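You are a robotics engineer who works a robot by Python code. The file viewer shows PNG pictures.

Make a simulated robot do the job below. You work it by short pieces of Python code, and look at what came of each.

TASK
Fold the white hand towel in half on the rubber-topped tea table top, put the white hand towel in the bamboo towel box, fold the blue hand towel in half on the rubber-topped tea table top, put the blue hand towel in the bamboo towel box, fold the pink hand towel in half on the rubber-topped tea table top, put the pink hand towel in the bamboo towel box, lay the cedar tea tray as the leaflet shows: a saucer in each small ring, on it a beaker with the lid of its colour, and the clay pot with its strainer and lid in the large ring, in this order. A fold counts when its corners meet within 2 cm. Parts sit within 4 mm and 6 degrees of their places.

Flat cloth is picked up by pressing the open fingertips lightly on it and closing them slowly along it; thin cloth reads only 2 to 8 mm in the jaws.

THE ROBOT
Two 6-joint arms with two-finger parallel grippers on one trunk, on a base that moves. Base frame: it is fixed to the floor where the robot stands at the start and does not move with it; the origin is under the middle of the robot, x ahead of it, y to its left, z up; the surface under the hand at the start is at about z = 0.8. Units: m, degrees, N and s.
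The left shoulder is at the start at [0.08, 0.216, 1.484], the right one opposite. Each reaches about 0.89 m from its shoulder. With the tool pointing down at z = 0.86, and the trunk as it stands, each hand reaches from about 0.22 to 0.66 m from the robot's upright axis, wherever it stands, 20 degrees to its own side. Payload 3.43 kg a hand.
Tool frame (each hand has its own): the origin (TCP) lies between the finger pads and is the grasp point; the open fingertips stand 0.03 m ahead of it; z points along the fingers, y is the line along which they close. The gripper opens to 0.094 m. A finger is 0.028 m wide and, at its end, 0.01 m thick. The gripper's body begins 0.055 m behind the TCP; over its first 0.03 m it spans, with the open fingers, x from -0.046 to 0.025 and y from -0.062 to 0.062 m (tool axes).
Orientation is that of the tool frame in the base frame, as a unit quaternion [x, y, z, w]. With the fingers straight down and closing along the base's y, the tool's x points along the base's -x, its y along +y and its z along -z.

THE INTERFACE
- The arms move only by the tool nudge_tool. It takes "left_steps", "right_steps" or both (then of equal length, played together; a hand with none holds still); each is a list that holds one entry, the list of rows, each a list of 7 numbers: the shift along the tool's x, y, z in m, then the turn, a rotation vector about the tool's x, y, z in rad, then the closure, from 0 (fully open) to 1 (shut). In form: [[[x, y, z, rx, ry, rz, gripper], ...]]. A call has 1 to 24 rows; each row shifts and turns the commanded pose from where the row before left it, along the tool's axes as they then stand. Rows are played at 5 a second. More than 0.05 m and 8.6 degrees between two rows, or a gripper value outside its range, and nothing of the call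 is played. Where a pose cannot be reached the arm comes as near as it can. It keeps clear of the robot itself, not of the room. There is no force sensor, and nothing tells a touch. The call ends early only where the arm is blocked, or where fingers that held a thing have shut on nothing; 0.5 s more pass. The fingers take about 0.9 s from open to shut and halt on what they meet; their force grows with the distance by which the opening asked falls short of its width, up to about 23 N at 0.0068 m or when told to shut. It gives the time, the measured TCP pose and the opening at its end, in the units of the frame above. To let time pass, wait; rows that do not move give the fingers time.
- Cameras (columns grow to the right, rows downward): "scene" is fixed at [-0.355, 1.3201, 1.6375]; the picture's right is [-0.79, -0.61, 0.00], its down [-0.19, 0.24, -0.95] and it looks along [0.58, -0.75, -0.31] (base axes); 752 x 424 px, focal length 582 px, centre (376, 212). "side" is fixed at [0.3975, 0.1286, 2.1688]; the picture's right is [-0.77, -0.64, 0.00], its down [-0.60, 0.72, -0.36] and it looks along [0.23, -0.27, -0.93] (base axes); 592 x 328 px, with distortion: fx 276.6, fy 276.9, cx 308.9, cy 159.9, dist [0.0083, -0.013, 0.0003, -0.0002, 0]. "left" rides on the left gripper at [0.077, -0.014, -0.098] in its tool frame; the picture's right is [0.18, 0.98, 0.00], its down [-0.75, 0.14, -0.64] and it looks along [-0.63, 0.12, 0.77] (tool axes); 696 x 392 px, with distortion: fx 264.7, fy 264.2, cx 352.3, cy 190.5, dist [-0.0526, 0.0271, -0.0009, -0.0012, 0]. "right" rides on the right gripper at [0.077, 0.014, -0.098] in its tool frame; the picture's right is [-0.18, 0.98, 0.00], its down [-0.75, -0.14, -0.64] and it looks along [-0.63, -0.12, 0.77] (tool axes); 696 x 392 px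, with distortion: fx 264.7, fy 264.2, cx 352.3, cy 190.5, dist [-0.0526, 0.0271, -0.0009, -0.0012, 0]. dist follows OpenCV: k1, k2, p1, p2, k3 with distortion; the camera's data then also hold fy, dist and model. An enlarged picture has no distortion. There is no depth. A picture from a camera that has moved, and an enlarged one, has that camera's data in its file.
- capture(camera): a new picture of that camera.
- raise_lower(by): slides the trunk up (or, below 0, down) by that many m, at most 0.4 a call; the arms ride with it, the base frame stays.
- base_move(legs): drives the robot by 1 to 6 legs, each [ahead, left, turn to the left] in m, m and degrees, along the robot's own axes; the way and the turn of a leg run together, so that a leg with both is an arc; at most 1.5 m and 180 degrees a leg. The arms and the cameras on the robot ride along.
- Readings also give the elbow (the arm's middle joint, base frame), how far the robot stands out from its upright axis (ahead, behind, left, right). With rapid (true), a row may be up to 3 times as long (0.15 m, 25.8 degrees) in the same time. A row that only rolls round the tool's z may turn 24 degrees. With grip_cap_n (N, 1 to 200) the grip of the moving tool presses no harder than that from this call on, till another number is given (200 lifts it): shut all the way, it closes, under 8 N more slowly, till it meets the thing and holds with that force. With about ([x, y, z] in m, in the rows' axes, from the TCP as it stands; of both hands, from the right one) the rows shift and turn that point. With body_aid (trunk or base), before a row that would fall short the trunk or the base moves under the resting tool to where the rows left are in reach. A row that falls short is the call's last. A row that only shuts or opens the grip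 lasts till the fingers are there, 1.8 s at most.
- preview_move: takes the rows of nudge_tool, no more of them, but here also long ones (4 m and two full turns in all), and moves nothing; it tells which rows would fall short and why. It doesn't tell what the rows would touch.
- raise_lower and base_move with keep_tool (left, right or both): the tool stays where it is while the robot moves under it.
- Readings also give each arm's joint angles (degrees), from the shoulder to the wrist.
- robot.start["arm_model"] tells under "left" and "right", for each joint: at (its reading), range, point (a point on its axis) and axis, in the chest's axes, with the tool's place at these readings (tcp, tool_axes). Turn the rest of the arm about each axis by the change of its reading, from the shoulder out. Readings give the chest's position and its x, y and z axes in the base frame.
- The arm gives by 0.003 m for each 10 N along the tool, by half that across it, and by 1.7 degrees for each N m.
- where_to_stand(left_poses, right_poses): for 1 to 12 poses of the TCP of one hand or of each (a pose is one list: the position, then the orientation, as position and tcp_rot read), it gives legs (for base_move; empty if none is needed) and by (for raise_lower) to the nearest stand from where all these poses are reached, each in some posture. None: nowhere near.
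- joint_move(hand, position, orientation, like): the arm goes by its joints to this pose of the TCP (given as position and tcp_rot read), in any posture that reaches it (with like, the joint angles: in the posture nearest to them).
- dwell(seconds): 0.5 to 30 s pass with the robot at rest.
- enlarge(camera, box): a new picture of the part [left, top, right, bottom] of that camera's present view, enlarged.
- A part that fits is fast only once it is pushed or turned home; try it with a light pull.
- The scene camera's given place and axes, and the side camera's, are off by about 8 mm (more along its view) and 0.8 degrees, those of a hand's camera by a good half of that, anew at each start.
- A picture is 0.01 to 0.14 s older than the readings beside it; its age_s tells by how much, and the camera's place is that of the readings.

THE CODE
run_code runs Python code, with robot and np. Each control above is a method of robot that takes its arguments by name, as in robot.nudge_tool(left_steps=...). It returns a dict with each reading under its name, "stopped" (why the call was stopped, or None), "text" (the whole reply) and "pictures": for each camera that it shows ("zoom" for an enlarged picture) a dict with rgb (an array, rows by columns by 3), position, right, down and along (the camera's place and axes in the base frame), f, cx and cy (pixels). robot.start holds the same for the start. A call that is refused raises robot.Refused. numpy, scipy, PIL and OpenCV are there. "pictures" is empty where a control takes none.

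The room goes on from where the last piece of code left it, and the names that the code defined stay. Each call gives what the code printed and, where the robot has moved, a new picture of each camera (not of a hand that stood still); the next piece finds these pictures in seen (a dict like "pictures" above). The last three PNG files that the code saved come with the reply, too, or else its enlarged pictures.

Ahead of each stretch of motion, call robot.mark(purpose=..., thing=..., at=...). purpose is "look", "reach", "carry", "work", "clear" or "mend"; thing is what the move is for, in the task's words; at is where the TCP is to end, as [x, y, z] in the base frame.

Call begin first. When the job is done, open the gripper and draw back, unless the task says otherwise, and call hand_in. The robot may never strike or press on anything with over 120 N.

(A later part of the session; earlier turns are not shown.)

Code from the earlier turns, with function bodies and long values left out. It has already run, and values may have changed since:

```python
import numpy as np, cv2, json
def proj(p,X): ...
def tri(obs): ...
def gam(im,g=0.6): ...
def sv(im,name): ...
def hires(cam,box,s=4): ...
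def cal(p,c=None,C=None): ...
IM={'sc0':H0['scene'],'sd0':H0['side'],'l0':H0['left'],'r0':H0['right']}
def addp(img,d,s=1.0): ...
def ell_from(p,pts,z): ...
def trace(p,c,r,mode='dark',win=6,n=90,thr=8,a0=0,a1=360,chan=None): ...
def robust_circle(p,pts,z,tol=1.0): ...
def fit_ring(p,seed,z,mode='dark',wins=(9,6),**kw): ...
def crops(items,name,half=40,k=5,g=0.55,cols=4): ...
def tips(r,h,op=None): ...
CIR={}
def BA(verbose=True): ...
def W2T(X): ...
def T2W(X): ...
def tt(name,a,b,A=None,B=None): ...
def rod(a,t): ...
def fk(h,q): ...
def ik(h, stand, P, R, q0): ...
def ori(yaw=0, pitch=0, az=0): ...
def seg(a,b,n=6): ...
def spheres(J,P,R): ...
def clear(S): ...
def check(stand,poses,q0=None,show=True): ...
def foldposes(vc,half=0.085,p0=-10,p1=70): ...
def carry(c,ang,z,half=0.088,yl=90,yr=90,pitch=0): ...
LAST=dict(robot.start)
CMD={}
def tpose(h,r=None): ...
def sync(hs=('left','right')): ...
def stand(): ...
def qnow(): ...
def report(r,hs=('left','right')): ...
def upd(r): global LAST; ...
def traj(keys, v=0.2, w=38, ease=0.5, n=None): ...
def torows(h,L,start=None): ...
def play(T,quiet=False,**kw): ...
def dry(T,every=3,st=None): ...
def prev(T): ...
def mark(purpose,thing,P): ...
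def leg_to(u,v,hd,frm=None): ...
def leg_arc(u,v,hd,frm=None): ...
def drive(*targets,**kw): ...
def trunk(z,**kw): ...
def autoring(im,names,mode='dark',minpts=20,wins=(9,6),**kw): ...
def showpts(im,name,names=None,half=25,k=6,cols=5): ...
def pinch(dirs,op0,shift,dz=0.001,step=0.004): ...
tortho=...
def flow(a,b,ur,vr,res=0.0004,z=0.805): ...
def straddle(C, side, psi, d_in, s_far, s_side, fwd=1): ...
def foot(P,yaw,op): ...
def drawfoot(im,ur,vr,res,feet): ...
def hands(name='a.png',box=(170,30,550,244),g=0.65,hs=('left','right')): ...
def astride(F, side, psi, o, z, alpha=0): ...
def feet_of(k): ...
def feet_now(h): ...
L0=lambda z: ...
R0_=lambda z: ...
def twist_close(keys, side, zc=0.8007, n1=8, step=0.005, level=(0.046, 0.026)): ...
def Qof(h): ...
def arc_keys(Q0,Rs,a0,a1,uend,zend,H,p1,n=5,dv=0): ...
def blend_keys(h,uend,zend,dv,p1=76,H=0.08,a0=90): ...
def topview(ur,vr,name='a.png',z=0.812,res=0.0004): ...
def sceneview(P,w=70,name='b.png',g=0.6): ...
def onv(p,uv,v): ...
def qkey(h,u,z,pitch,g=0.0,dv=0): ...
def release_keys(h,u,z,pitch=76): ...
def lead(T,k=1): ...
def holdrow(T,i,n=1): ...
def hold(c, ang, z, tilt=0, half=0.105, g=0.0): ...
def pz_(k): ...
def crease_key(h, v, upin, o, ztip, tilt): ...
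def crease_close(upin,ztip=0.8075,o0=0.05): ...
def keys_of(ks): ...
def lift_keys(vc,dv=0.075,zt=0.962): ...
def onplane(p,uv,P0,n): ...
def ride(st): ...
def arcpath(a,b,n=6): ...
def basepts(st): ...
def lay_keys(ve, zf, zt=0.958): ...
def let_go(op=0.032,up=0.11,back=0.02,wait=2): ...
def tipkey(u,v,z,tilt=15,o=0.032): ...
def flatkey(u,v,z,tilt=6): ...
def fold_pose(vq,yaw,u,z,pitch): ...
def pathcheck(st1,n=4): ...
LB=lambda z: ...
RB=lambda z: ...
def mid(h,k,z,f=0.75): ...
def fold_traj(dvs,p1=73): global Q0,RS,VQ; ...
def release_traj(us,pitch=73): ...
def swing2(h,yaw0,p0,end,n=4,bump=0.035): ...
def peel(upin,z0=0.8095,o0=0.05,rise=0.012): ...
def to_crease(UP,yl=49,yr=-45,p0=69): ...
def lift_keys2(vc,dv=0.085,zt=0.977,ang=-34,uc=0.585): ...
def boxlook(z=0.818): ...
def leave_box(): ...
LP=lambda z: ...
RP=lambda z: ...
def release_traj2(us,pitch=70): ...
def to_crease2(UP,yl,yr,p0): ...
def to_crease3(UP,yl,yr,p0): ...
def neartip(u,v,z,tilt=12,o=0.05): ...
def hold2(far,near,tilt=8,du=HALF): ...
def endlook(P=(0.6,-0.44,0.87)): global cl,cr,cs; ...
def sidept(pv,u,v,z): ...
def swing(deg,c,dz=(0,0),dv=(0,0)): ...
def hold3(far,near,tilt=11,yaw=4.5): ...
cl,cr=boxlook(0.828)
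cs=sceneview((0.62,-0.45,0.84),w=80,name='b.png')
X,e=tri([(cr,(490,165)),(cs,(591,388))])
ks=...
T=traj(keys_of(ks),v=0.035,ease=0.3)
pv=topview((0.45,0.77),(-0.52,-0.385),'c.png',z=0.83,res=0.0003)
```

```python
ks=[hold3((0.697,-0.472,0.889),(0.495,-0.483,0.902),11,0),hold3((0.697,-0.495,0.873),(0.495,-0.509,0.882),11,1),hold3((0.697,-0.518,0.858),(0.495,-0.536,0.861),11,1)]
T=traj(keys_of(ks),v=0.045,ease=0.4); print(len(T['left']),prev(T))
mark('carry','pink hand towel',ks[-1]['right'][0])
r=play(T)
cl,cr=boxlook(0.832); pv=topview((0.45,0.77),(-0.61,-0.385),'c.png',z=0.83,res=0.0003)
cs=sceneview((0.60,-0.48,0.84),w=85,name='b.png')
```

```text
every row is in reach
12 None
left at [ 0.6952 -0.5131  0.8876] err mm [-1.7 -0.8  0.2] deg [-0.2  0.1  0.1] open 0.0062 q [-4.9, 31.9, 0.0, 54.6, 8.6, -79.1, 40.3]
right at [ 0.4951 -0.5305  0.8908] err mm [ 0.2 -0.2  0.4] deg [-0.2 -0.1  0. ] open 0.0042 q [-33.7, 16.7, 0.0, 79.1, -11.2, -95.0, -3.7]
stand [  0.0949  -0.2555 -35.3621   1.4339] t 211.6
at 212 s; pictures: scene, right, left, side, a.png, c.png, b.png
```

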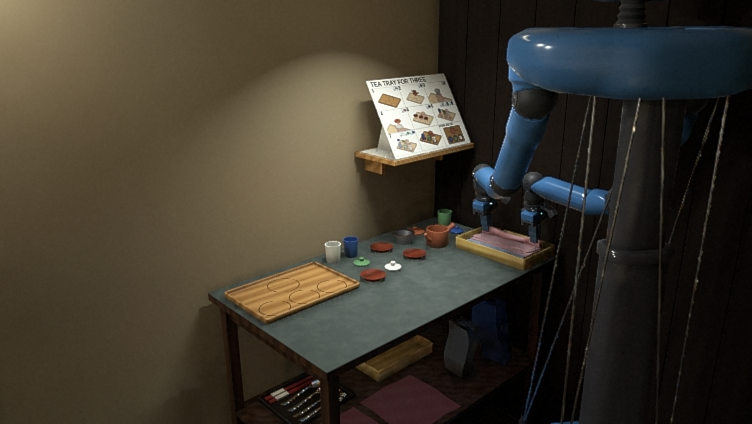

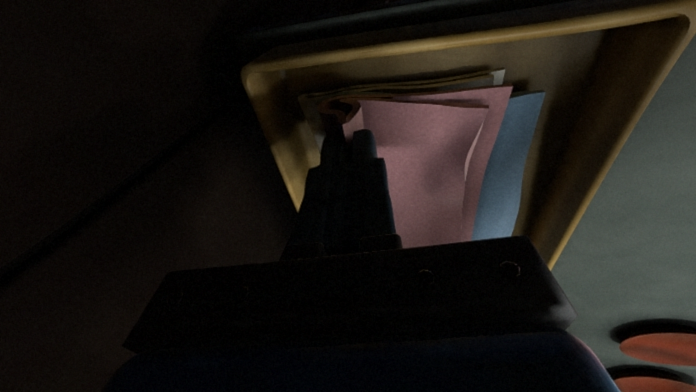

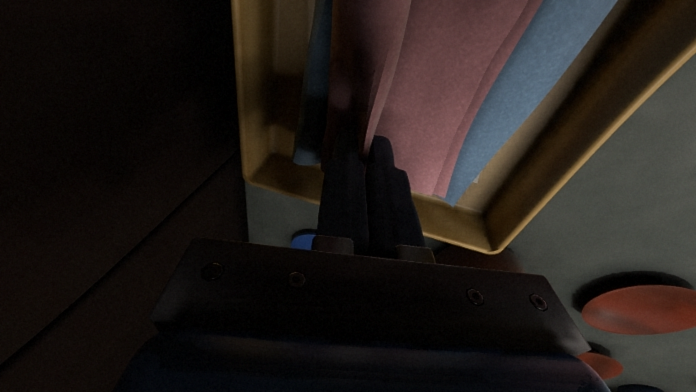

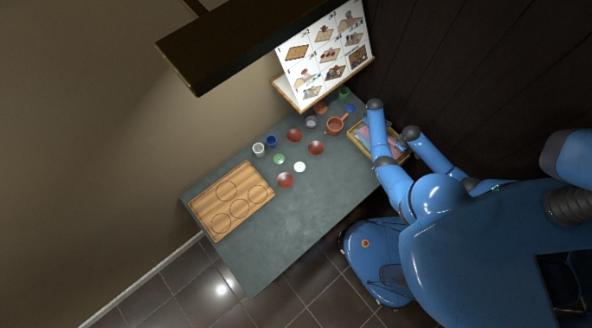

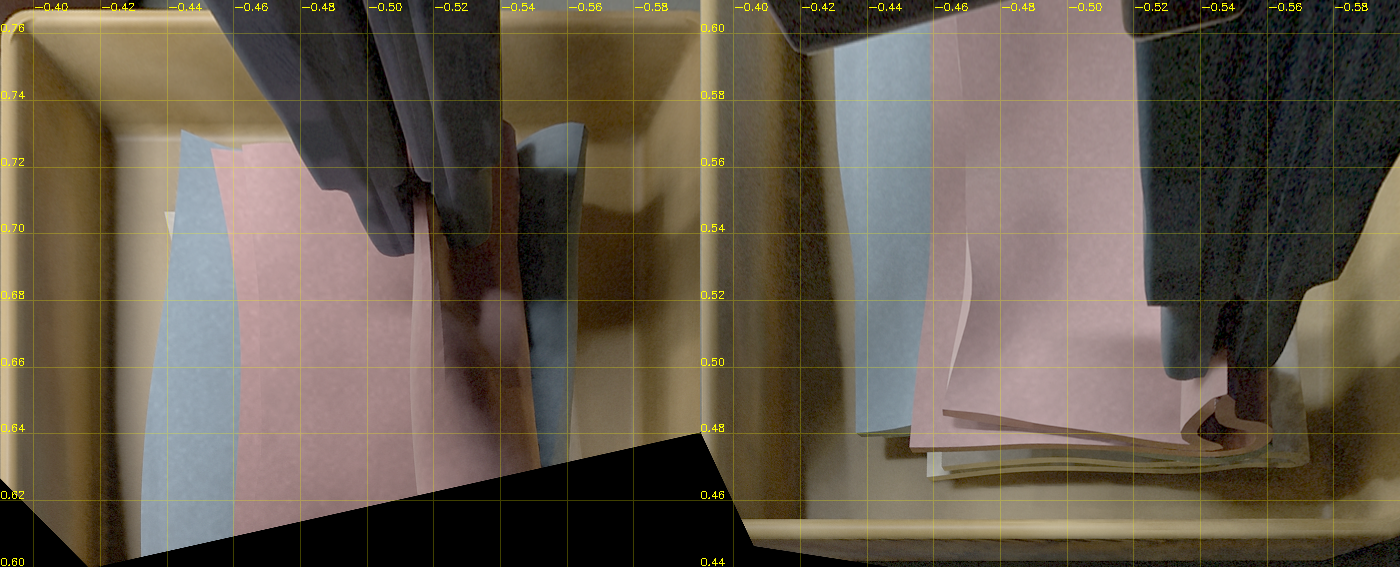

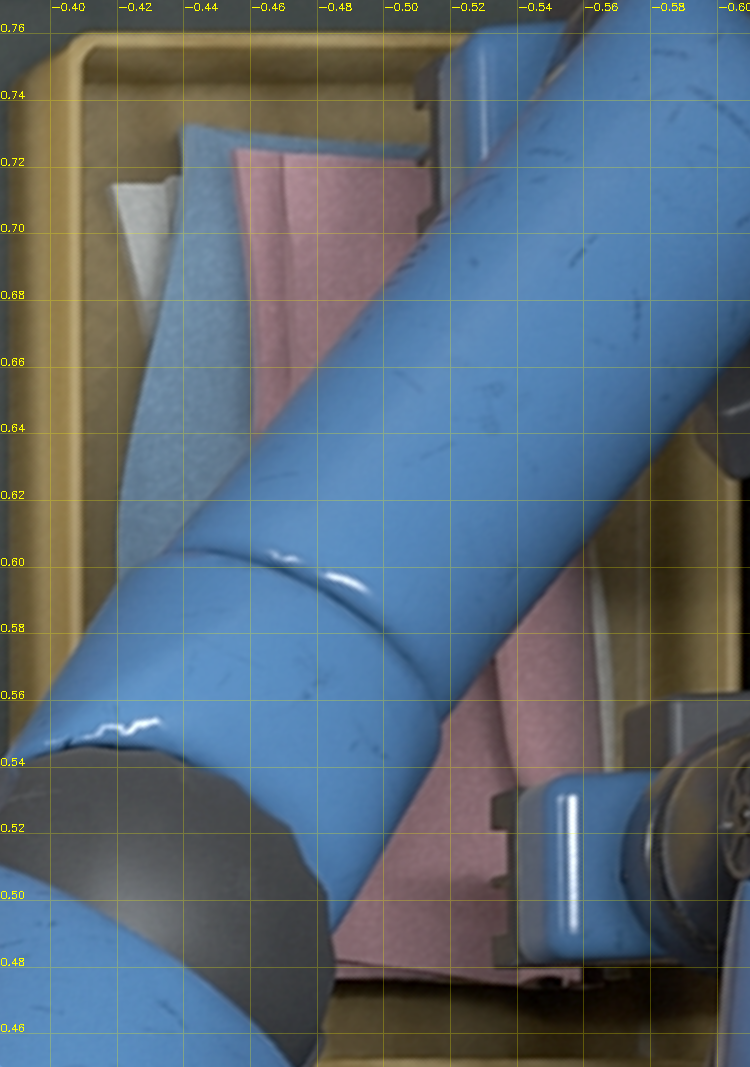

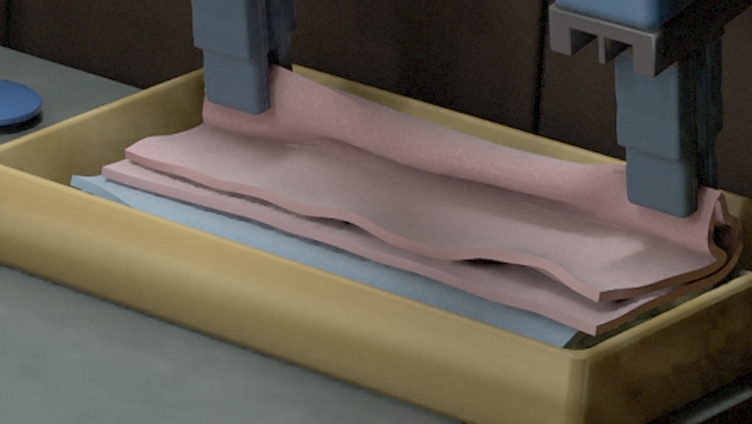

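```python
mark('clear','pink hand towel',CMD['right'][0]+[0,-0.004,0.004])
T={h:[(CMD[h][0]+np.array([0,-0.002*i,0.001*i]),CMD[h][1],0.03) for i in (1,2,3,4)] for h in CMD}
r=play(T)
cl,cr=boxlook(0.835)
cs=sceneview((0.60,-0.48,0.84),w=85,name='b.png')
```

```text
left at [ 0.6961 -0.5215  0.8914] err mm [-0.8 -1.2 -0. ] deg [-0.2  0.1  0.1] open 0.0302 q [-5.5, 33.1, 0.0, 53.1, 8.5, -78.9, 40.9]
right at [ 0.495  -0.5388  0.8953] err mm [ 0.1 -0.5  0.9] deg [-0.2 -0.1  0. ] open 0.0304 q [-32.7, 16.7, 0.0, 79.8, -11.2, -95.5, -4.9]
stand [  0.0949  -0.2556 -35.3621   1.4339] t 212.9
at 213 s; pictures: scene, right, left, side, a.png, b.png
```

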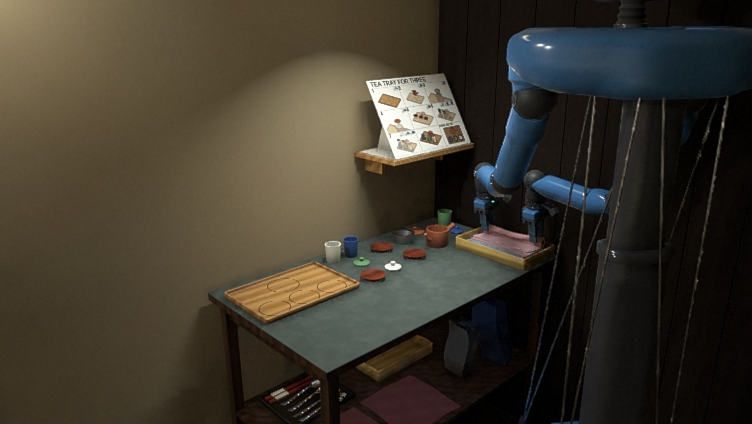

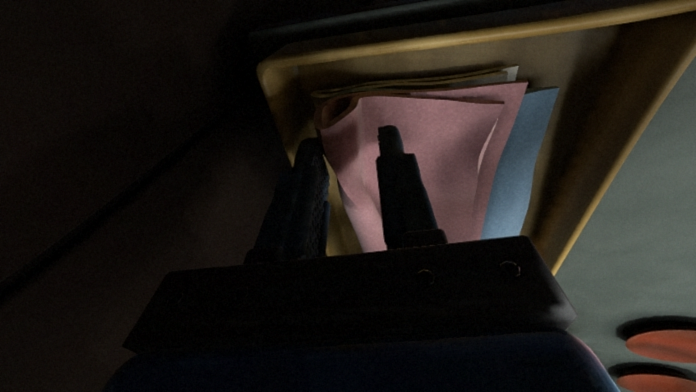

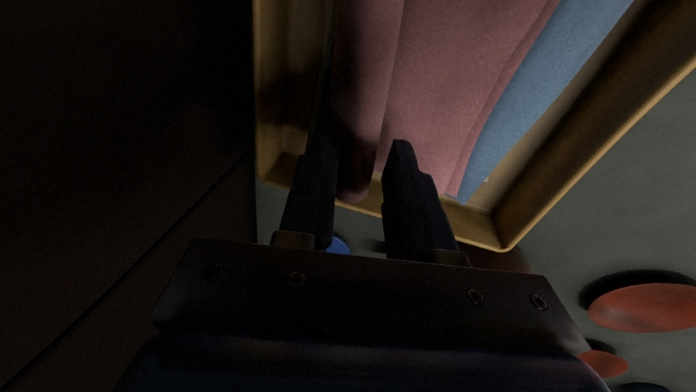

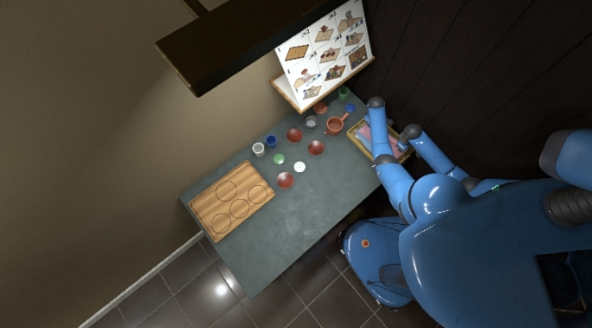

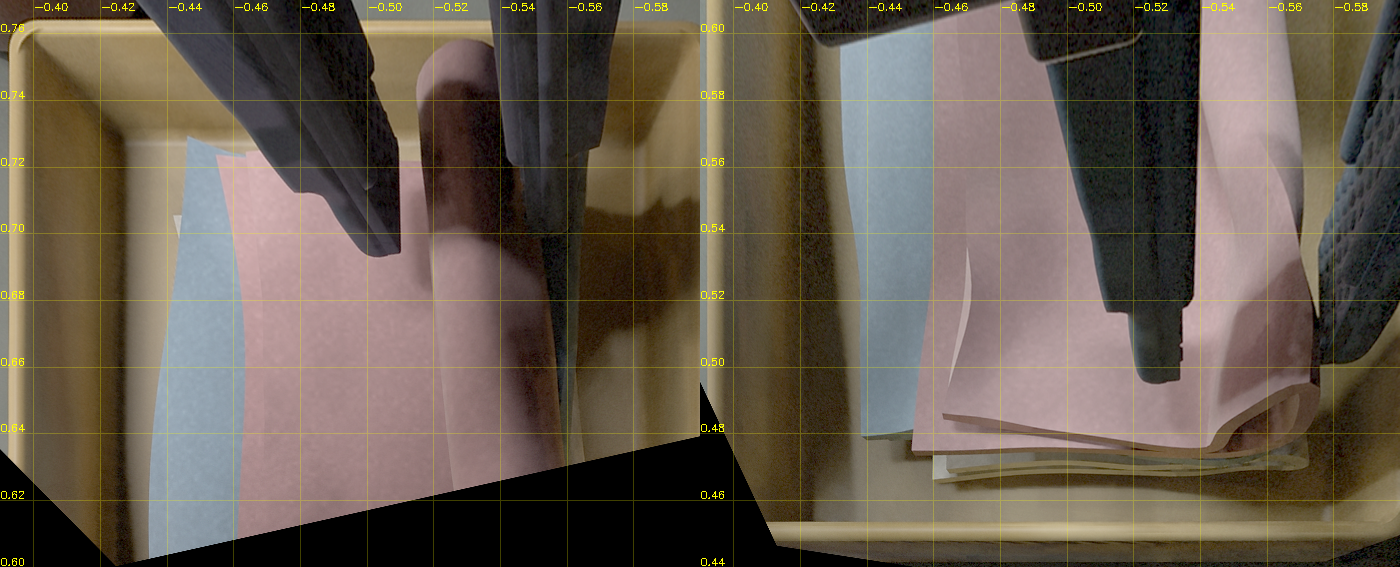

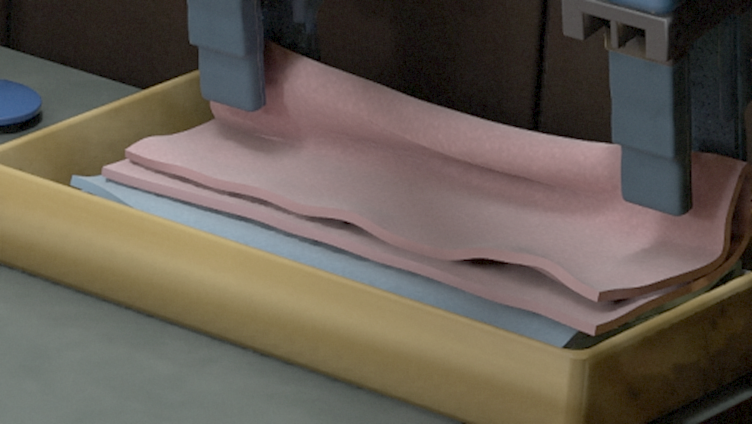

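```python
P_={h:CMD[h] for h in CMD}
T=traj({h:[(P_[h][0]+[0,-0.016 if h=='left' else -0.010,0.012],P_[h][1],0.034),(P_[h][0]+[0,-0.012 if h=='left' else -0.006,0.045],P_[h][1],0.034),(np.array([P_[h][0][0]-(0.02 if h=='left' else 0),-0.485,0.985]),ori(0,6,-60),0.034)] for h in CMD},v=0.11,ease=0.4)
print(len(T['left']),prev(T))
mark('clear','pink hand towel',T['right'][-1][0])
r=play(T)
cl,cr=boxlook(0.835)
cs=sceneview((0.60,-0.48,0.84),w=85,name='b.png'); pv=topview((0.45,0.77),(-0.61,-0.385),'c.png',z=0.835,res=0.0003)
```

```text
every row is in reach
8 None
left at [ 0.6759 -0.4855  0.9857] err mm [-1.  -0.5  0.7] deg [-0.3  0.1  0. ] open 0.0342 q [-6.4, 26.9, 0.0, 81.0, 2.2, -102.0, 42.4]
right at [ 0.4952 -0.4855  0.9858] err mm [ 0.3 -0.5  0.8] deg [-0.1 -0.1 -0.1] open 0.0342 q [-36.8, 17.2, 0.0, 96.0, -5.7, -110.2, -0.6]
stand [  0.095   -0.2556 -35.3621   1.4339] t 215.2
at 215 s; pictures: scene, right, left, side, a.png, b.png, c.png
```

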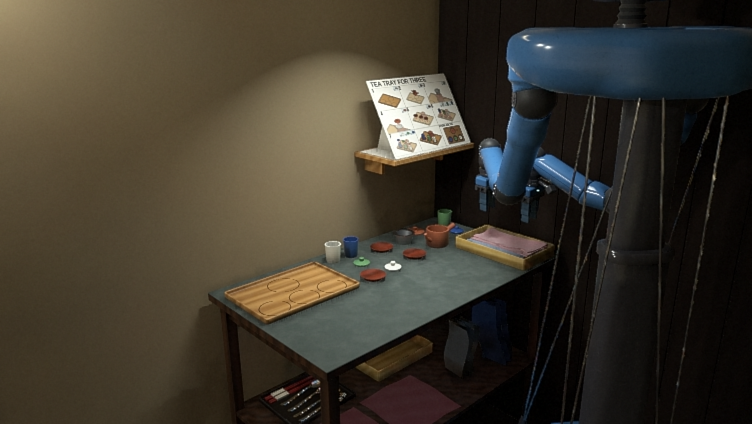

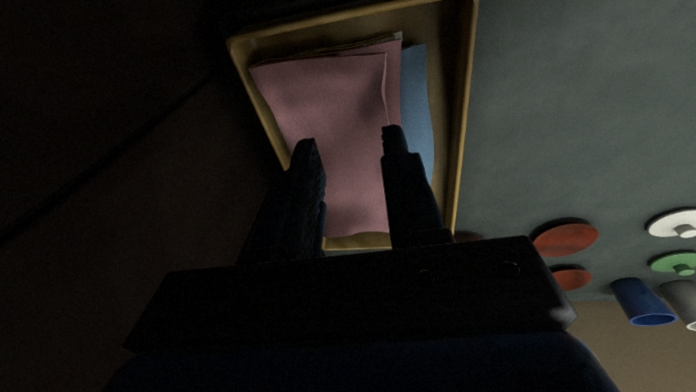

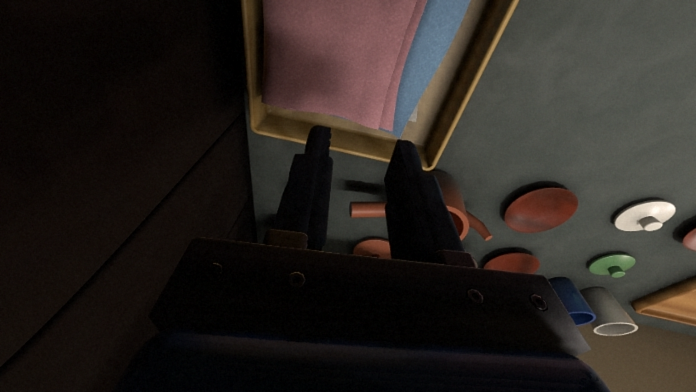

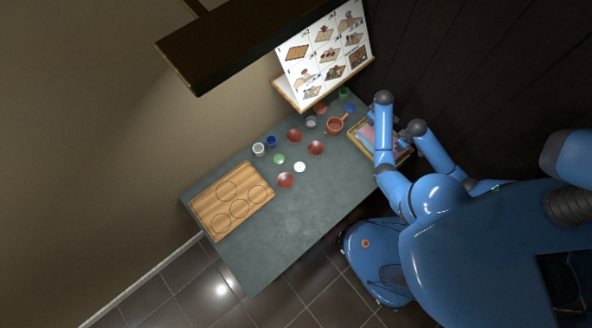

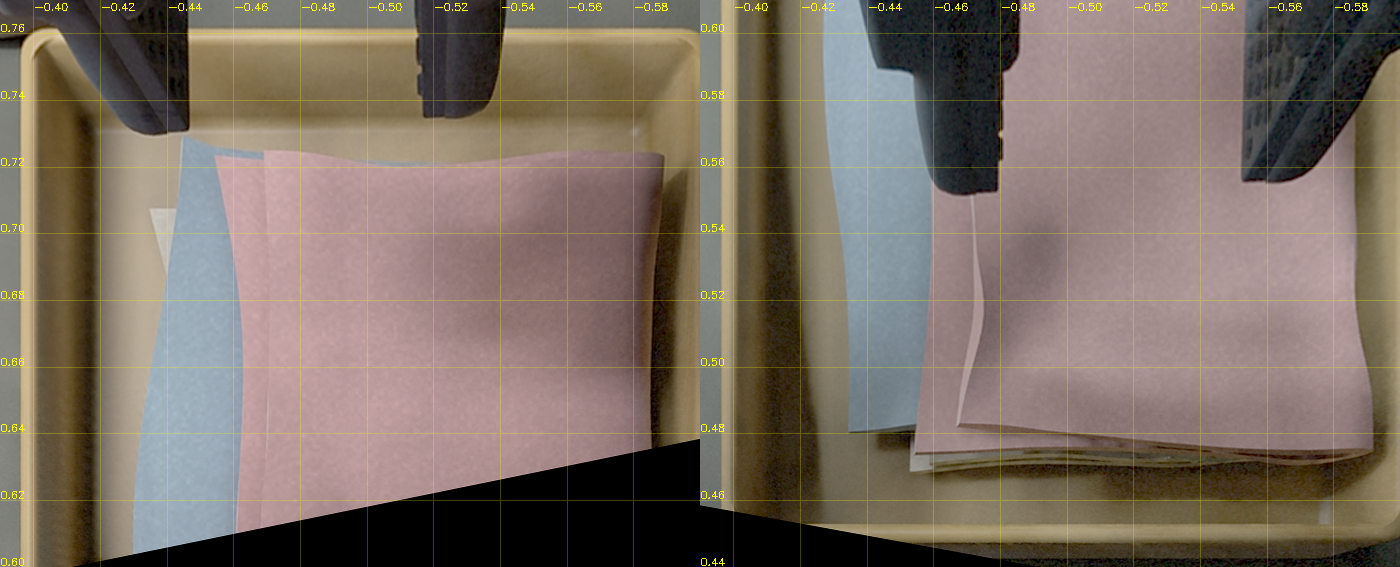

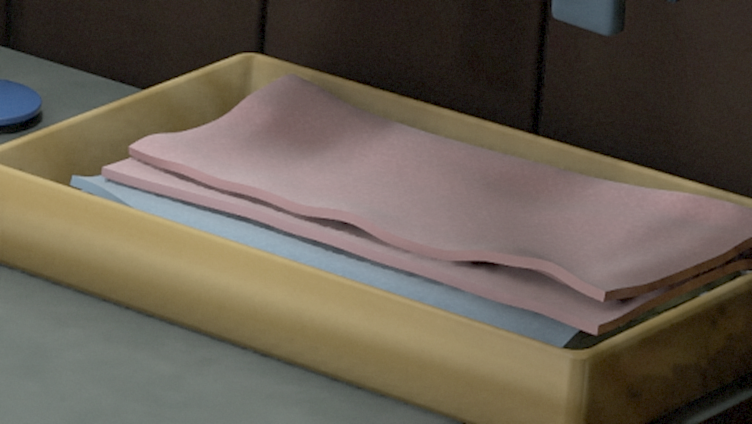

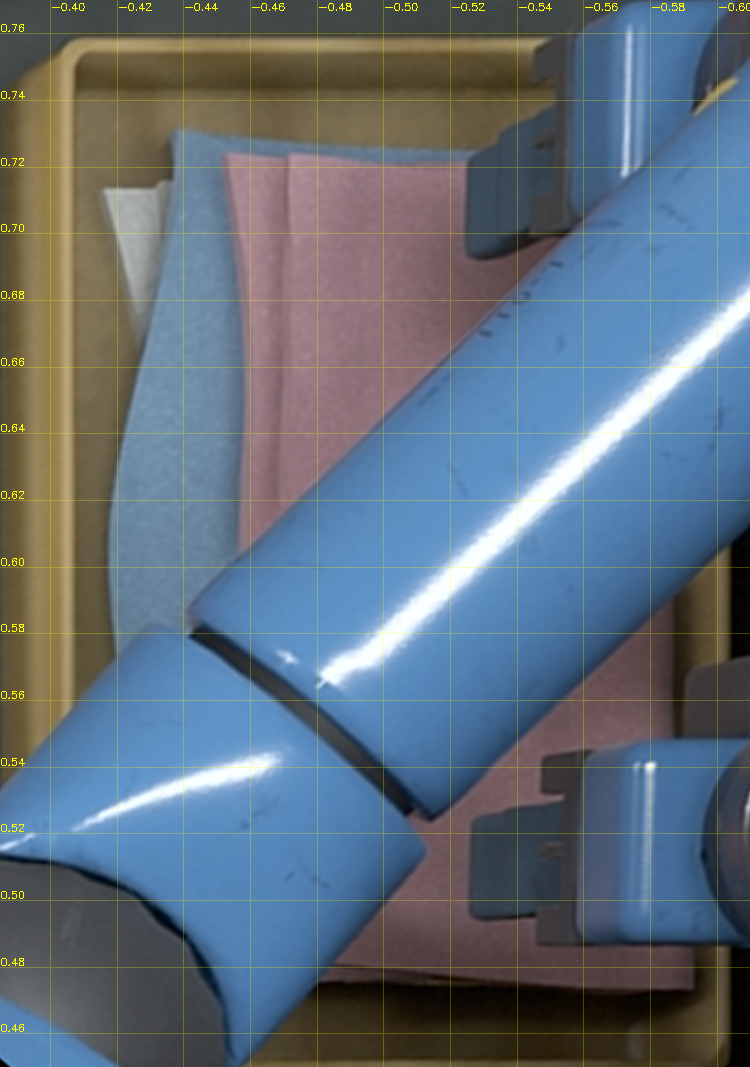

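```python
def ortpt(p,u,v,z): return proj(p,T2W([[u,v,z]]))[0]
res={}
for nm,obs in [('far top',[(pv,ortpt(pv,0.7238,-0.4712,0.835)),(cl,ortpt(cl,0.725,-0.469,0.835)),(cs,(130,148))]),
 ('far under',[(pv,ortpt(pv,0.724,-0.4525,0.835)),(cl,ortpt(cl,0.7235,-0.4545,0.835)),(cs,(103,168))]),
 ('near top',[(cr,ortpt(cr,0.4825,-0.467,0.835)),(cs,(605,291))]),('near under',[(cr,ortpt(cr,0.474,-0.4545,0.835)),(cs,(598,325))]),
 ('white far A',[(pv,ortpt(pv,0.7135,-0.416,0.835)),(cl,ortpt(cl,0.7073,-0.435,0.835))])]:
    X,e=tri(obs); res[nm]=W2T(X); print(nm,res[nm].round(4),np.round(e,4))
print(np.linalg.norm(res['far top']-res['far under']),np.linalg.norm(res['near top']-res['near under']))
IM['l7']=hires('left',[300,140,696,360],2.5); IM['r7']=hires('right',[440,180,696,350],2.5)
sv(gam(IM['l7']['rgb'],0.6),'a.png')
```

```text
far top [ 0.7226 -0.4694  0.8391] [0.0003 0.0001 0.0003]
far under [ 0.7246 -0.4539  0.8331] [0.0004 0.0003 0.0003]
near top [ 0.4801 -0.4667  0.844 ] [0.0002 0.0002]
near under [ 0.4744 -0.4544  0.8345] [0.0003 0.0003]
white far A [ 0.7202 -0.4283  0.808 ] [0.0002 0.0002]
0.016758064677737102 0.016606393166829457
at 215 s; pictures: a.png
```

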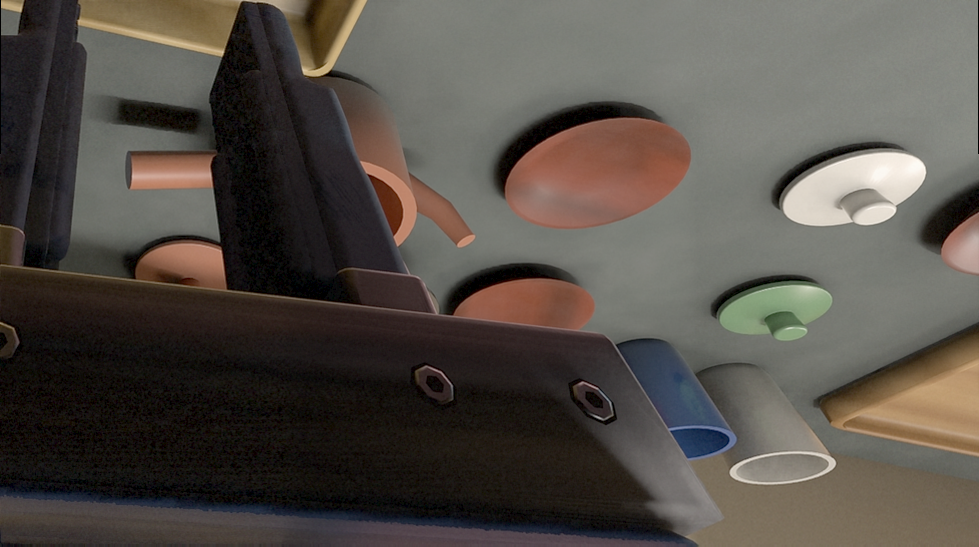

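```python
pz=hires('scene',[362,68,482,165],6); sv(cv2.resize(gam(pz['rgb'],1.0),None,fx=1.6,fy=1.6,interpolation=cv2.INTER_CUBIC),'a.png')
IM['sc5']=hires('scene',[215,195,480,330],6); sv(gam(IM['sc5']['rgb'],0.7),'b.png')
IM['sd5']=hires('side',[180,80,370,250],6); sv(tortho(cal(IM['sd5']),0.81,(0.70,1.05),(-0.63,0.48),0.0007),'c.png')
```

```text
at 215 s; pictures: a.png, b.png, c.png
```

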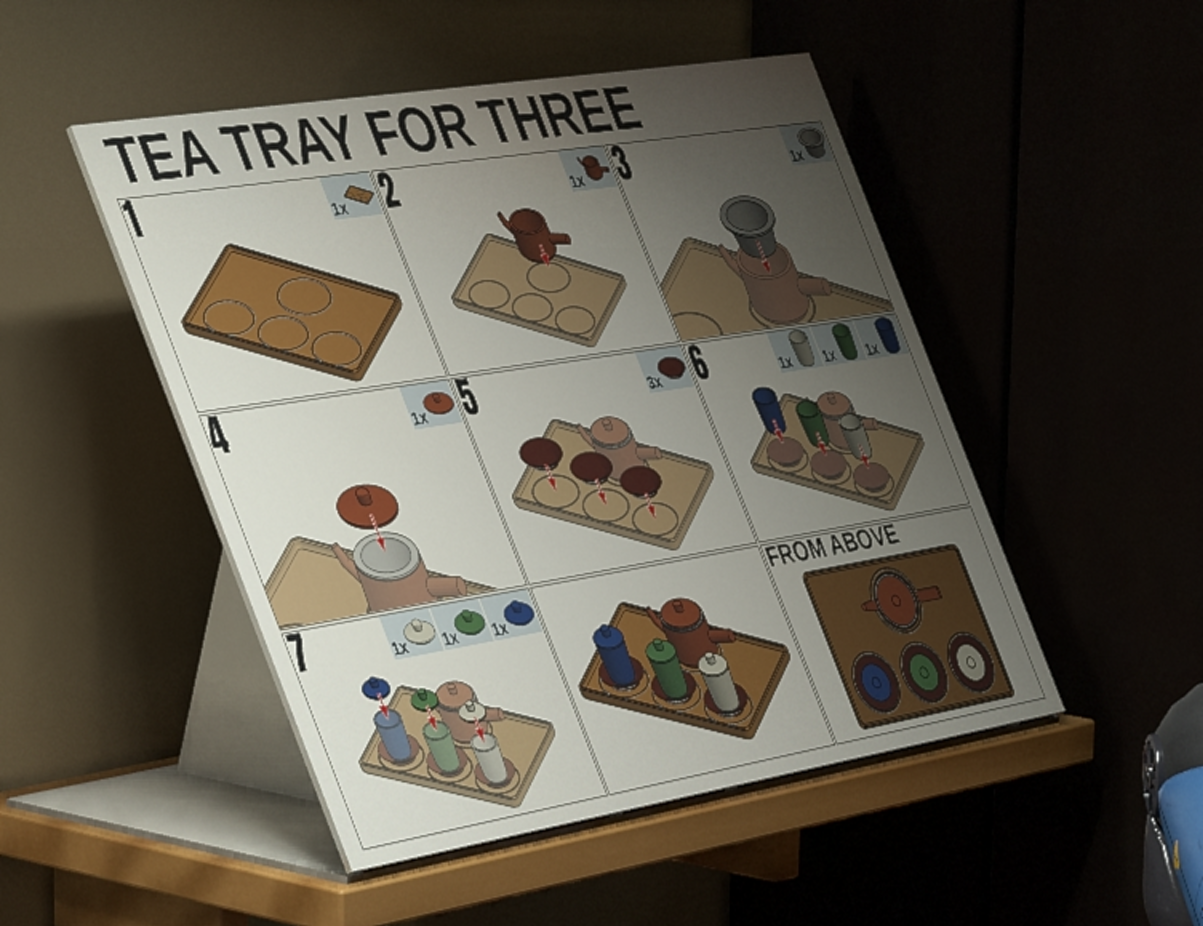

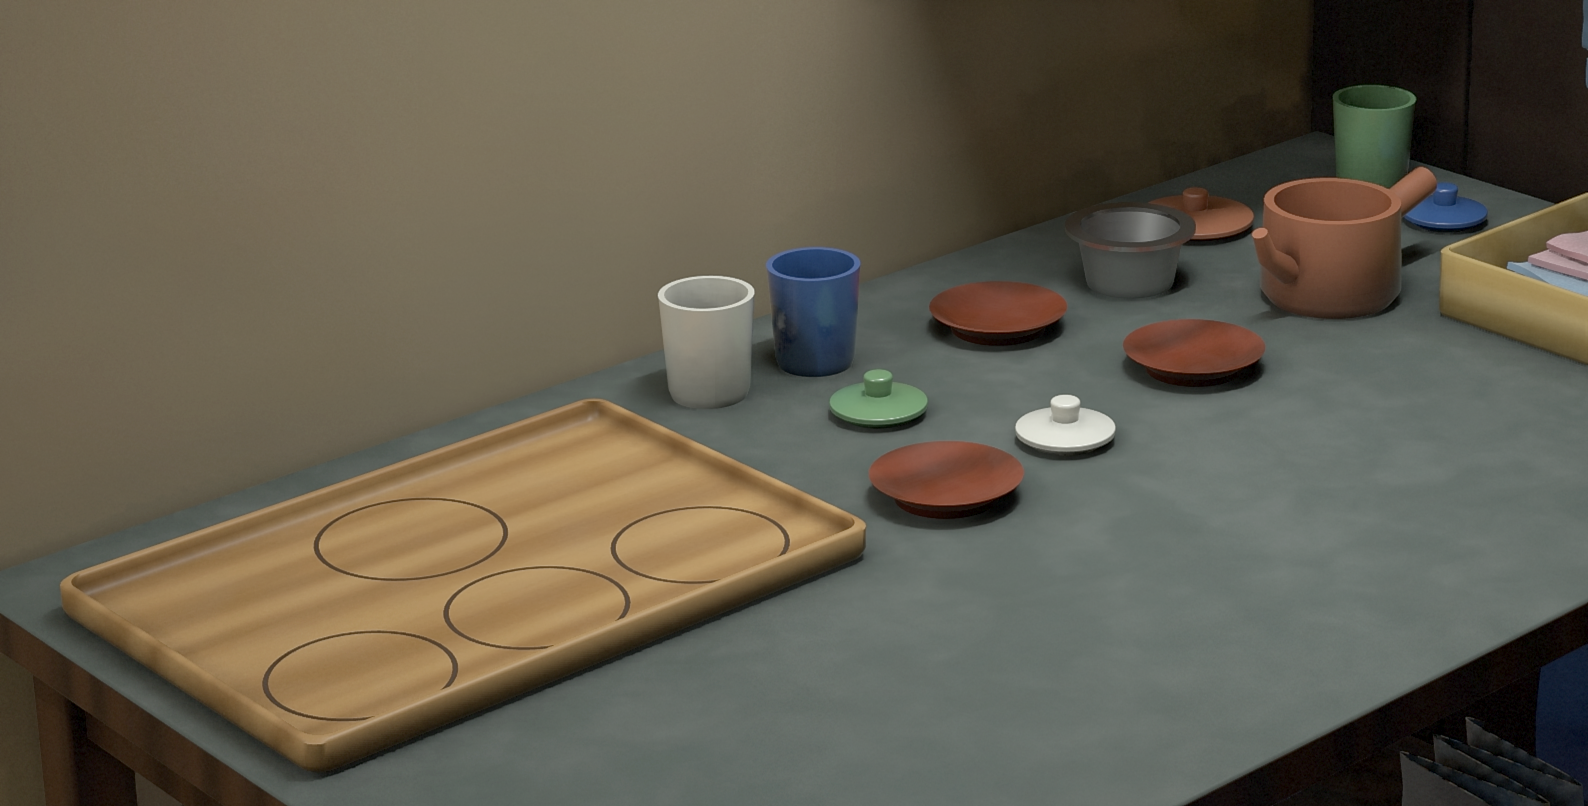

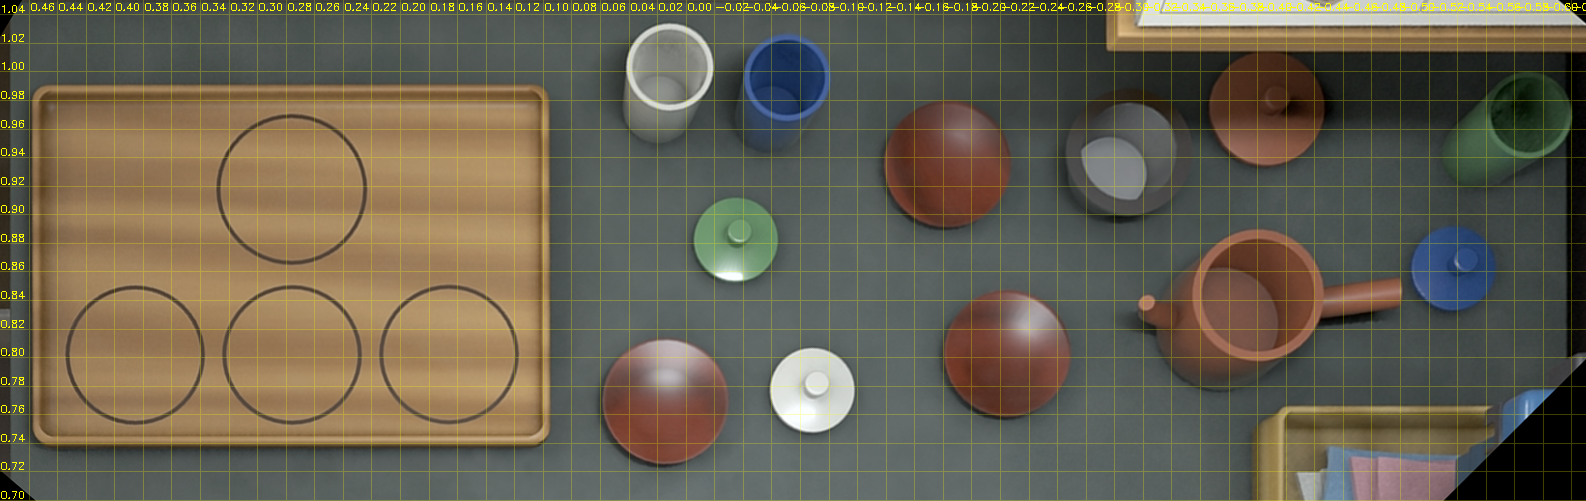

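```python
for k in IM: print(k,IM[k]['rgb'].shape,round(IM[k]['f']),W2T(IM[k]['position']).round(3))
print({k:(W2T(v[:3]).round(4),round(v[3],4)) for k,v in CIR.items()})
print(LAST['text'])
```

```text
sc0 (1097, 1849, 3) 2906 [-0.575  1.24   1.637]
sd0 (1268, 1300, 3) 1380 [0.37  0.194 2.169]
l0 (696, 1483, 3) 639 [0.527 0.188 1.215]
r0 (772, 1477, 3) 639 [ 0.45  -0.283  1.112]
l1 (572, 1038, 3) 640 [0.626 0.423 1.216]
r1 (798, 1715, 3) 640 [ 0.474 -0.028  1.111]
sd1 (1167, 1298, 3) 1378 [0.37  0.194 2.169]
l2 (649, 1187, 3) 641 [0.627 0.408 0.964]
r2 (750, 1721, 3) 641 [0.629 0.25  0.964]
sc1 (895, 871, 3) 3478 [-0.575  1.24   1.637]
l3 (647, 1187, 3) 640 [0.636 0.172 1.067]
r3 (696, 1038, 3) 640 [0.469 0.07  1.062]
l4 (696, 1038, 3) 640 [0.669 0.097 0.955]
sd2 (745, 950, 3) 1378 [0.37  0.194 2.169]
r5 (836, 1248, 3) 769 [ 0.472 -0.173  1.073]
l5 (775, 1364, 3) 767 [ 0.654 -0.08   1.079]
l7 (547, 979, 3) 636 [ 0.593 -0.49   1.08 ]
r7 (423, 696, 3) 636 [ 0.413 -0.462  1.077]
sc5 (806, 1588, 3) 3478 [-0.575  1.24   1.637]
sd5 (1013, 1135, 3) 1653 [0.37  0.194 2.169]
{'rL': (array([0.8016, 0.3861, 0.8077]), np.float64(0.0474)), 'rM': (array([0.8016, 0.2761, 0.8077]), np.float64(0.0474)), 'rP': (array([0.9177, 0.2762, 0.8076]), np.float64(0.0514)), 'rR': (array([0.8017, 0.1661, 0.8077]), np.float64(0.0474))}
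clock: 215.2
left_position: [0.5834, -0.5935, 0.9857]
left_tcp_rot: [0.085, 0.995, -0.05, 0.021]
left_opening: 0.0342
left_joint angles: [-6.4, 26.9, 0.0, 81.0, 2.2, -102.0, 42.4]
left_elbow: [0.381, -0.326, 1.128]
right_position: [0.4053, -0.5627, 0.9858]
right_tcp_rot: [0.086, 0.995, -0.048, 0.023]
right_opening: 0.0342
right_joint angles: [-36.8, 17.2, 0.0, 96.0, -5.7, -110.2, -0.6]
right_elbow: [0.094, -0.497, 1.099]
left joints allow a turn about the tool's z of: [210.0, -130.0]
right joints allow a turn about the tool's z of: [170.0, -170.0]
trunk travel left (down, up): [-0.766, 0.074]
robot x, y, heading: [0.0517, -0.2636, -45.2]
stands out: [0.65, 0.36, 0.37, 0.36]
chest position: [0.0501, -0.268, 1.4339]
chest axes: [[0.7051, -0.7091, -0.0004], [0.7091, 0.7051, 0.0], [0.0003, -0.0003, 1.0]]
at 215 s; pictures: none, as the robot has not moved
```

```python
sv(gam(IM['l1']['rgb'],0.6),'a.png'); sv(gam(IM['r1']['rgb'],0.6),'b.png'); sv(gam(IM['r5']['rgb'],0.6),'c.png')
```

```text
at 215 s; pictures: a.png, b.png, c.png
```

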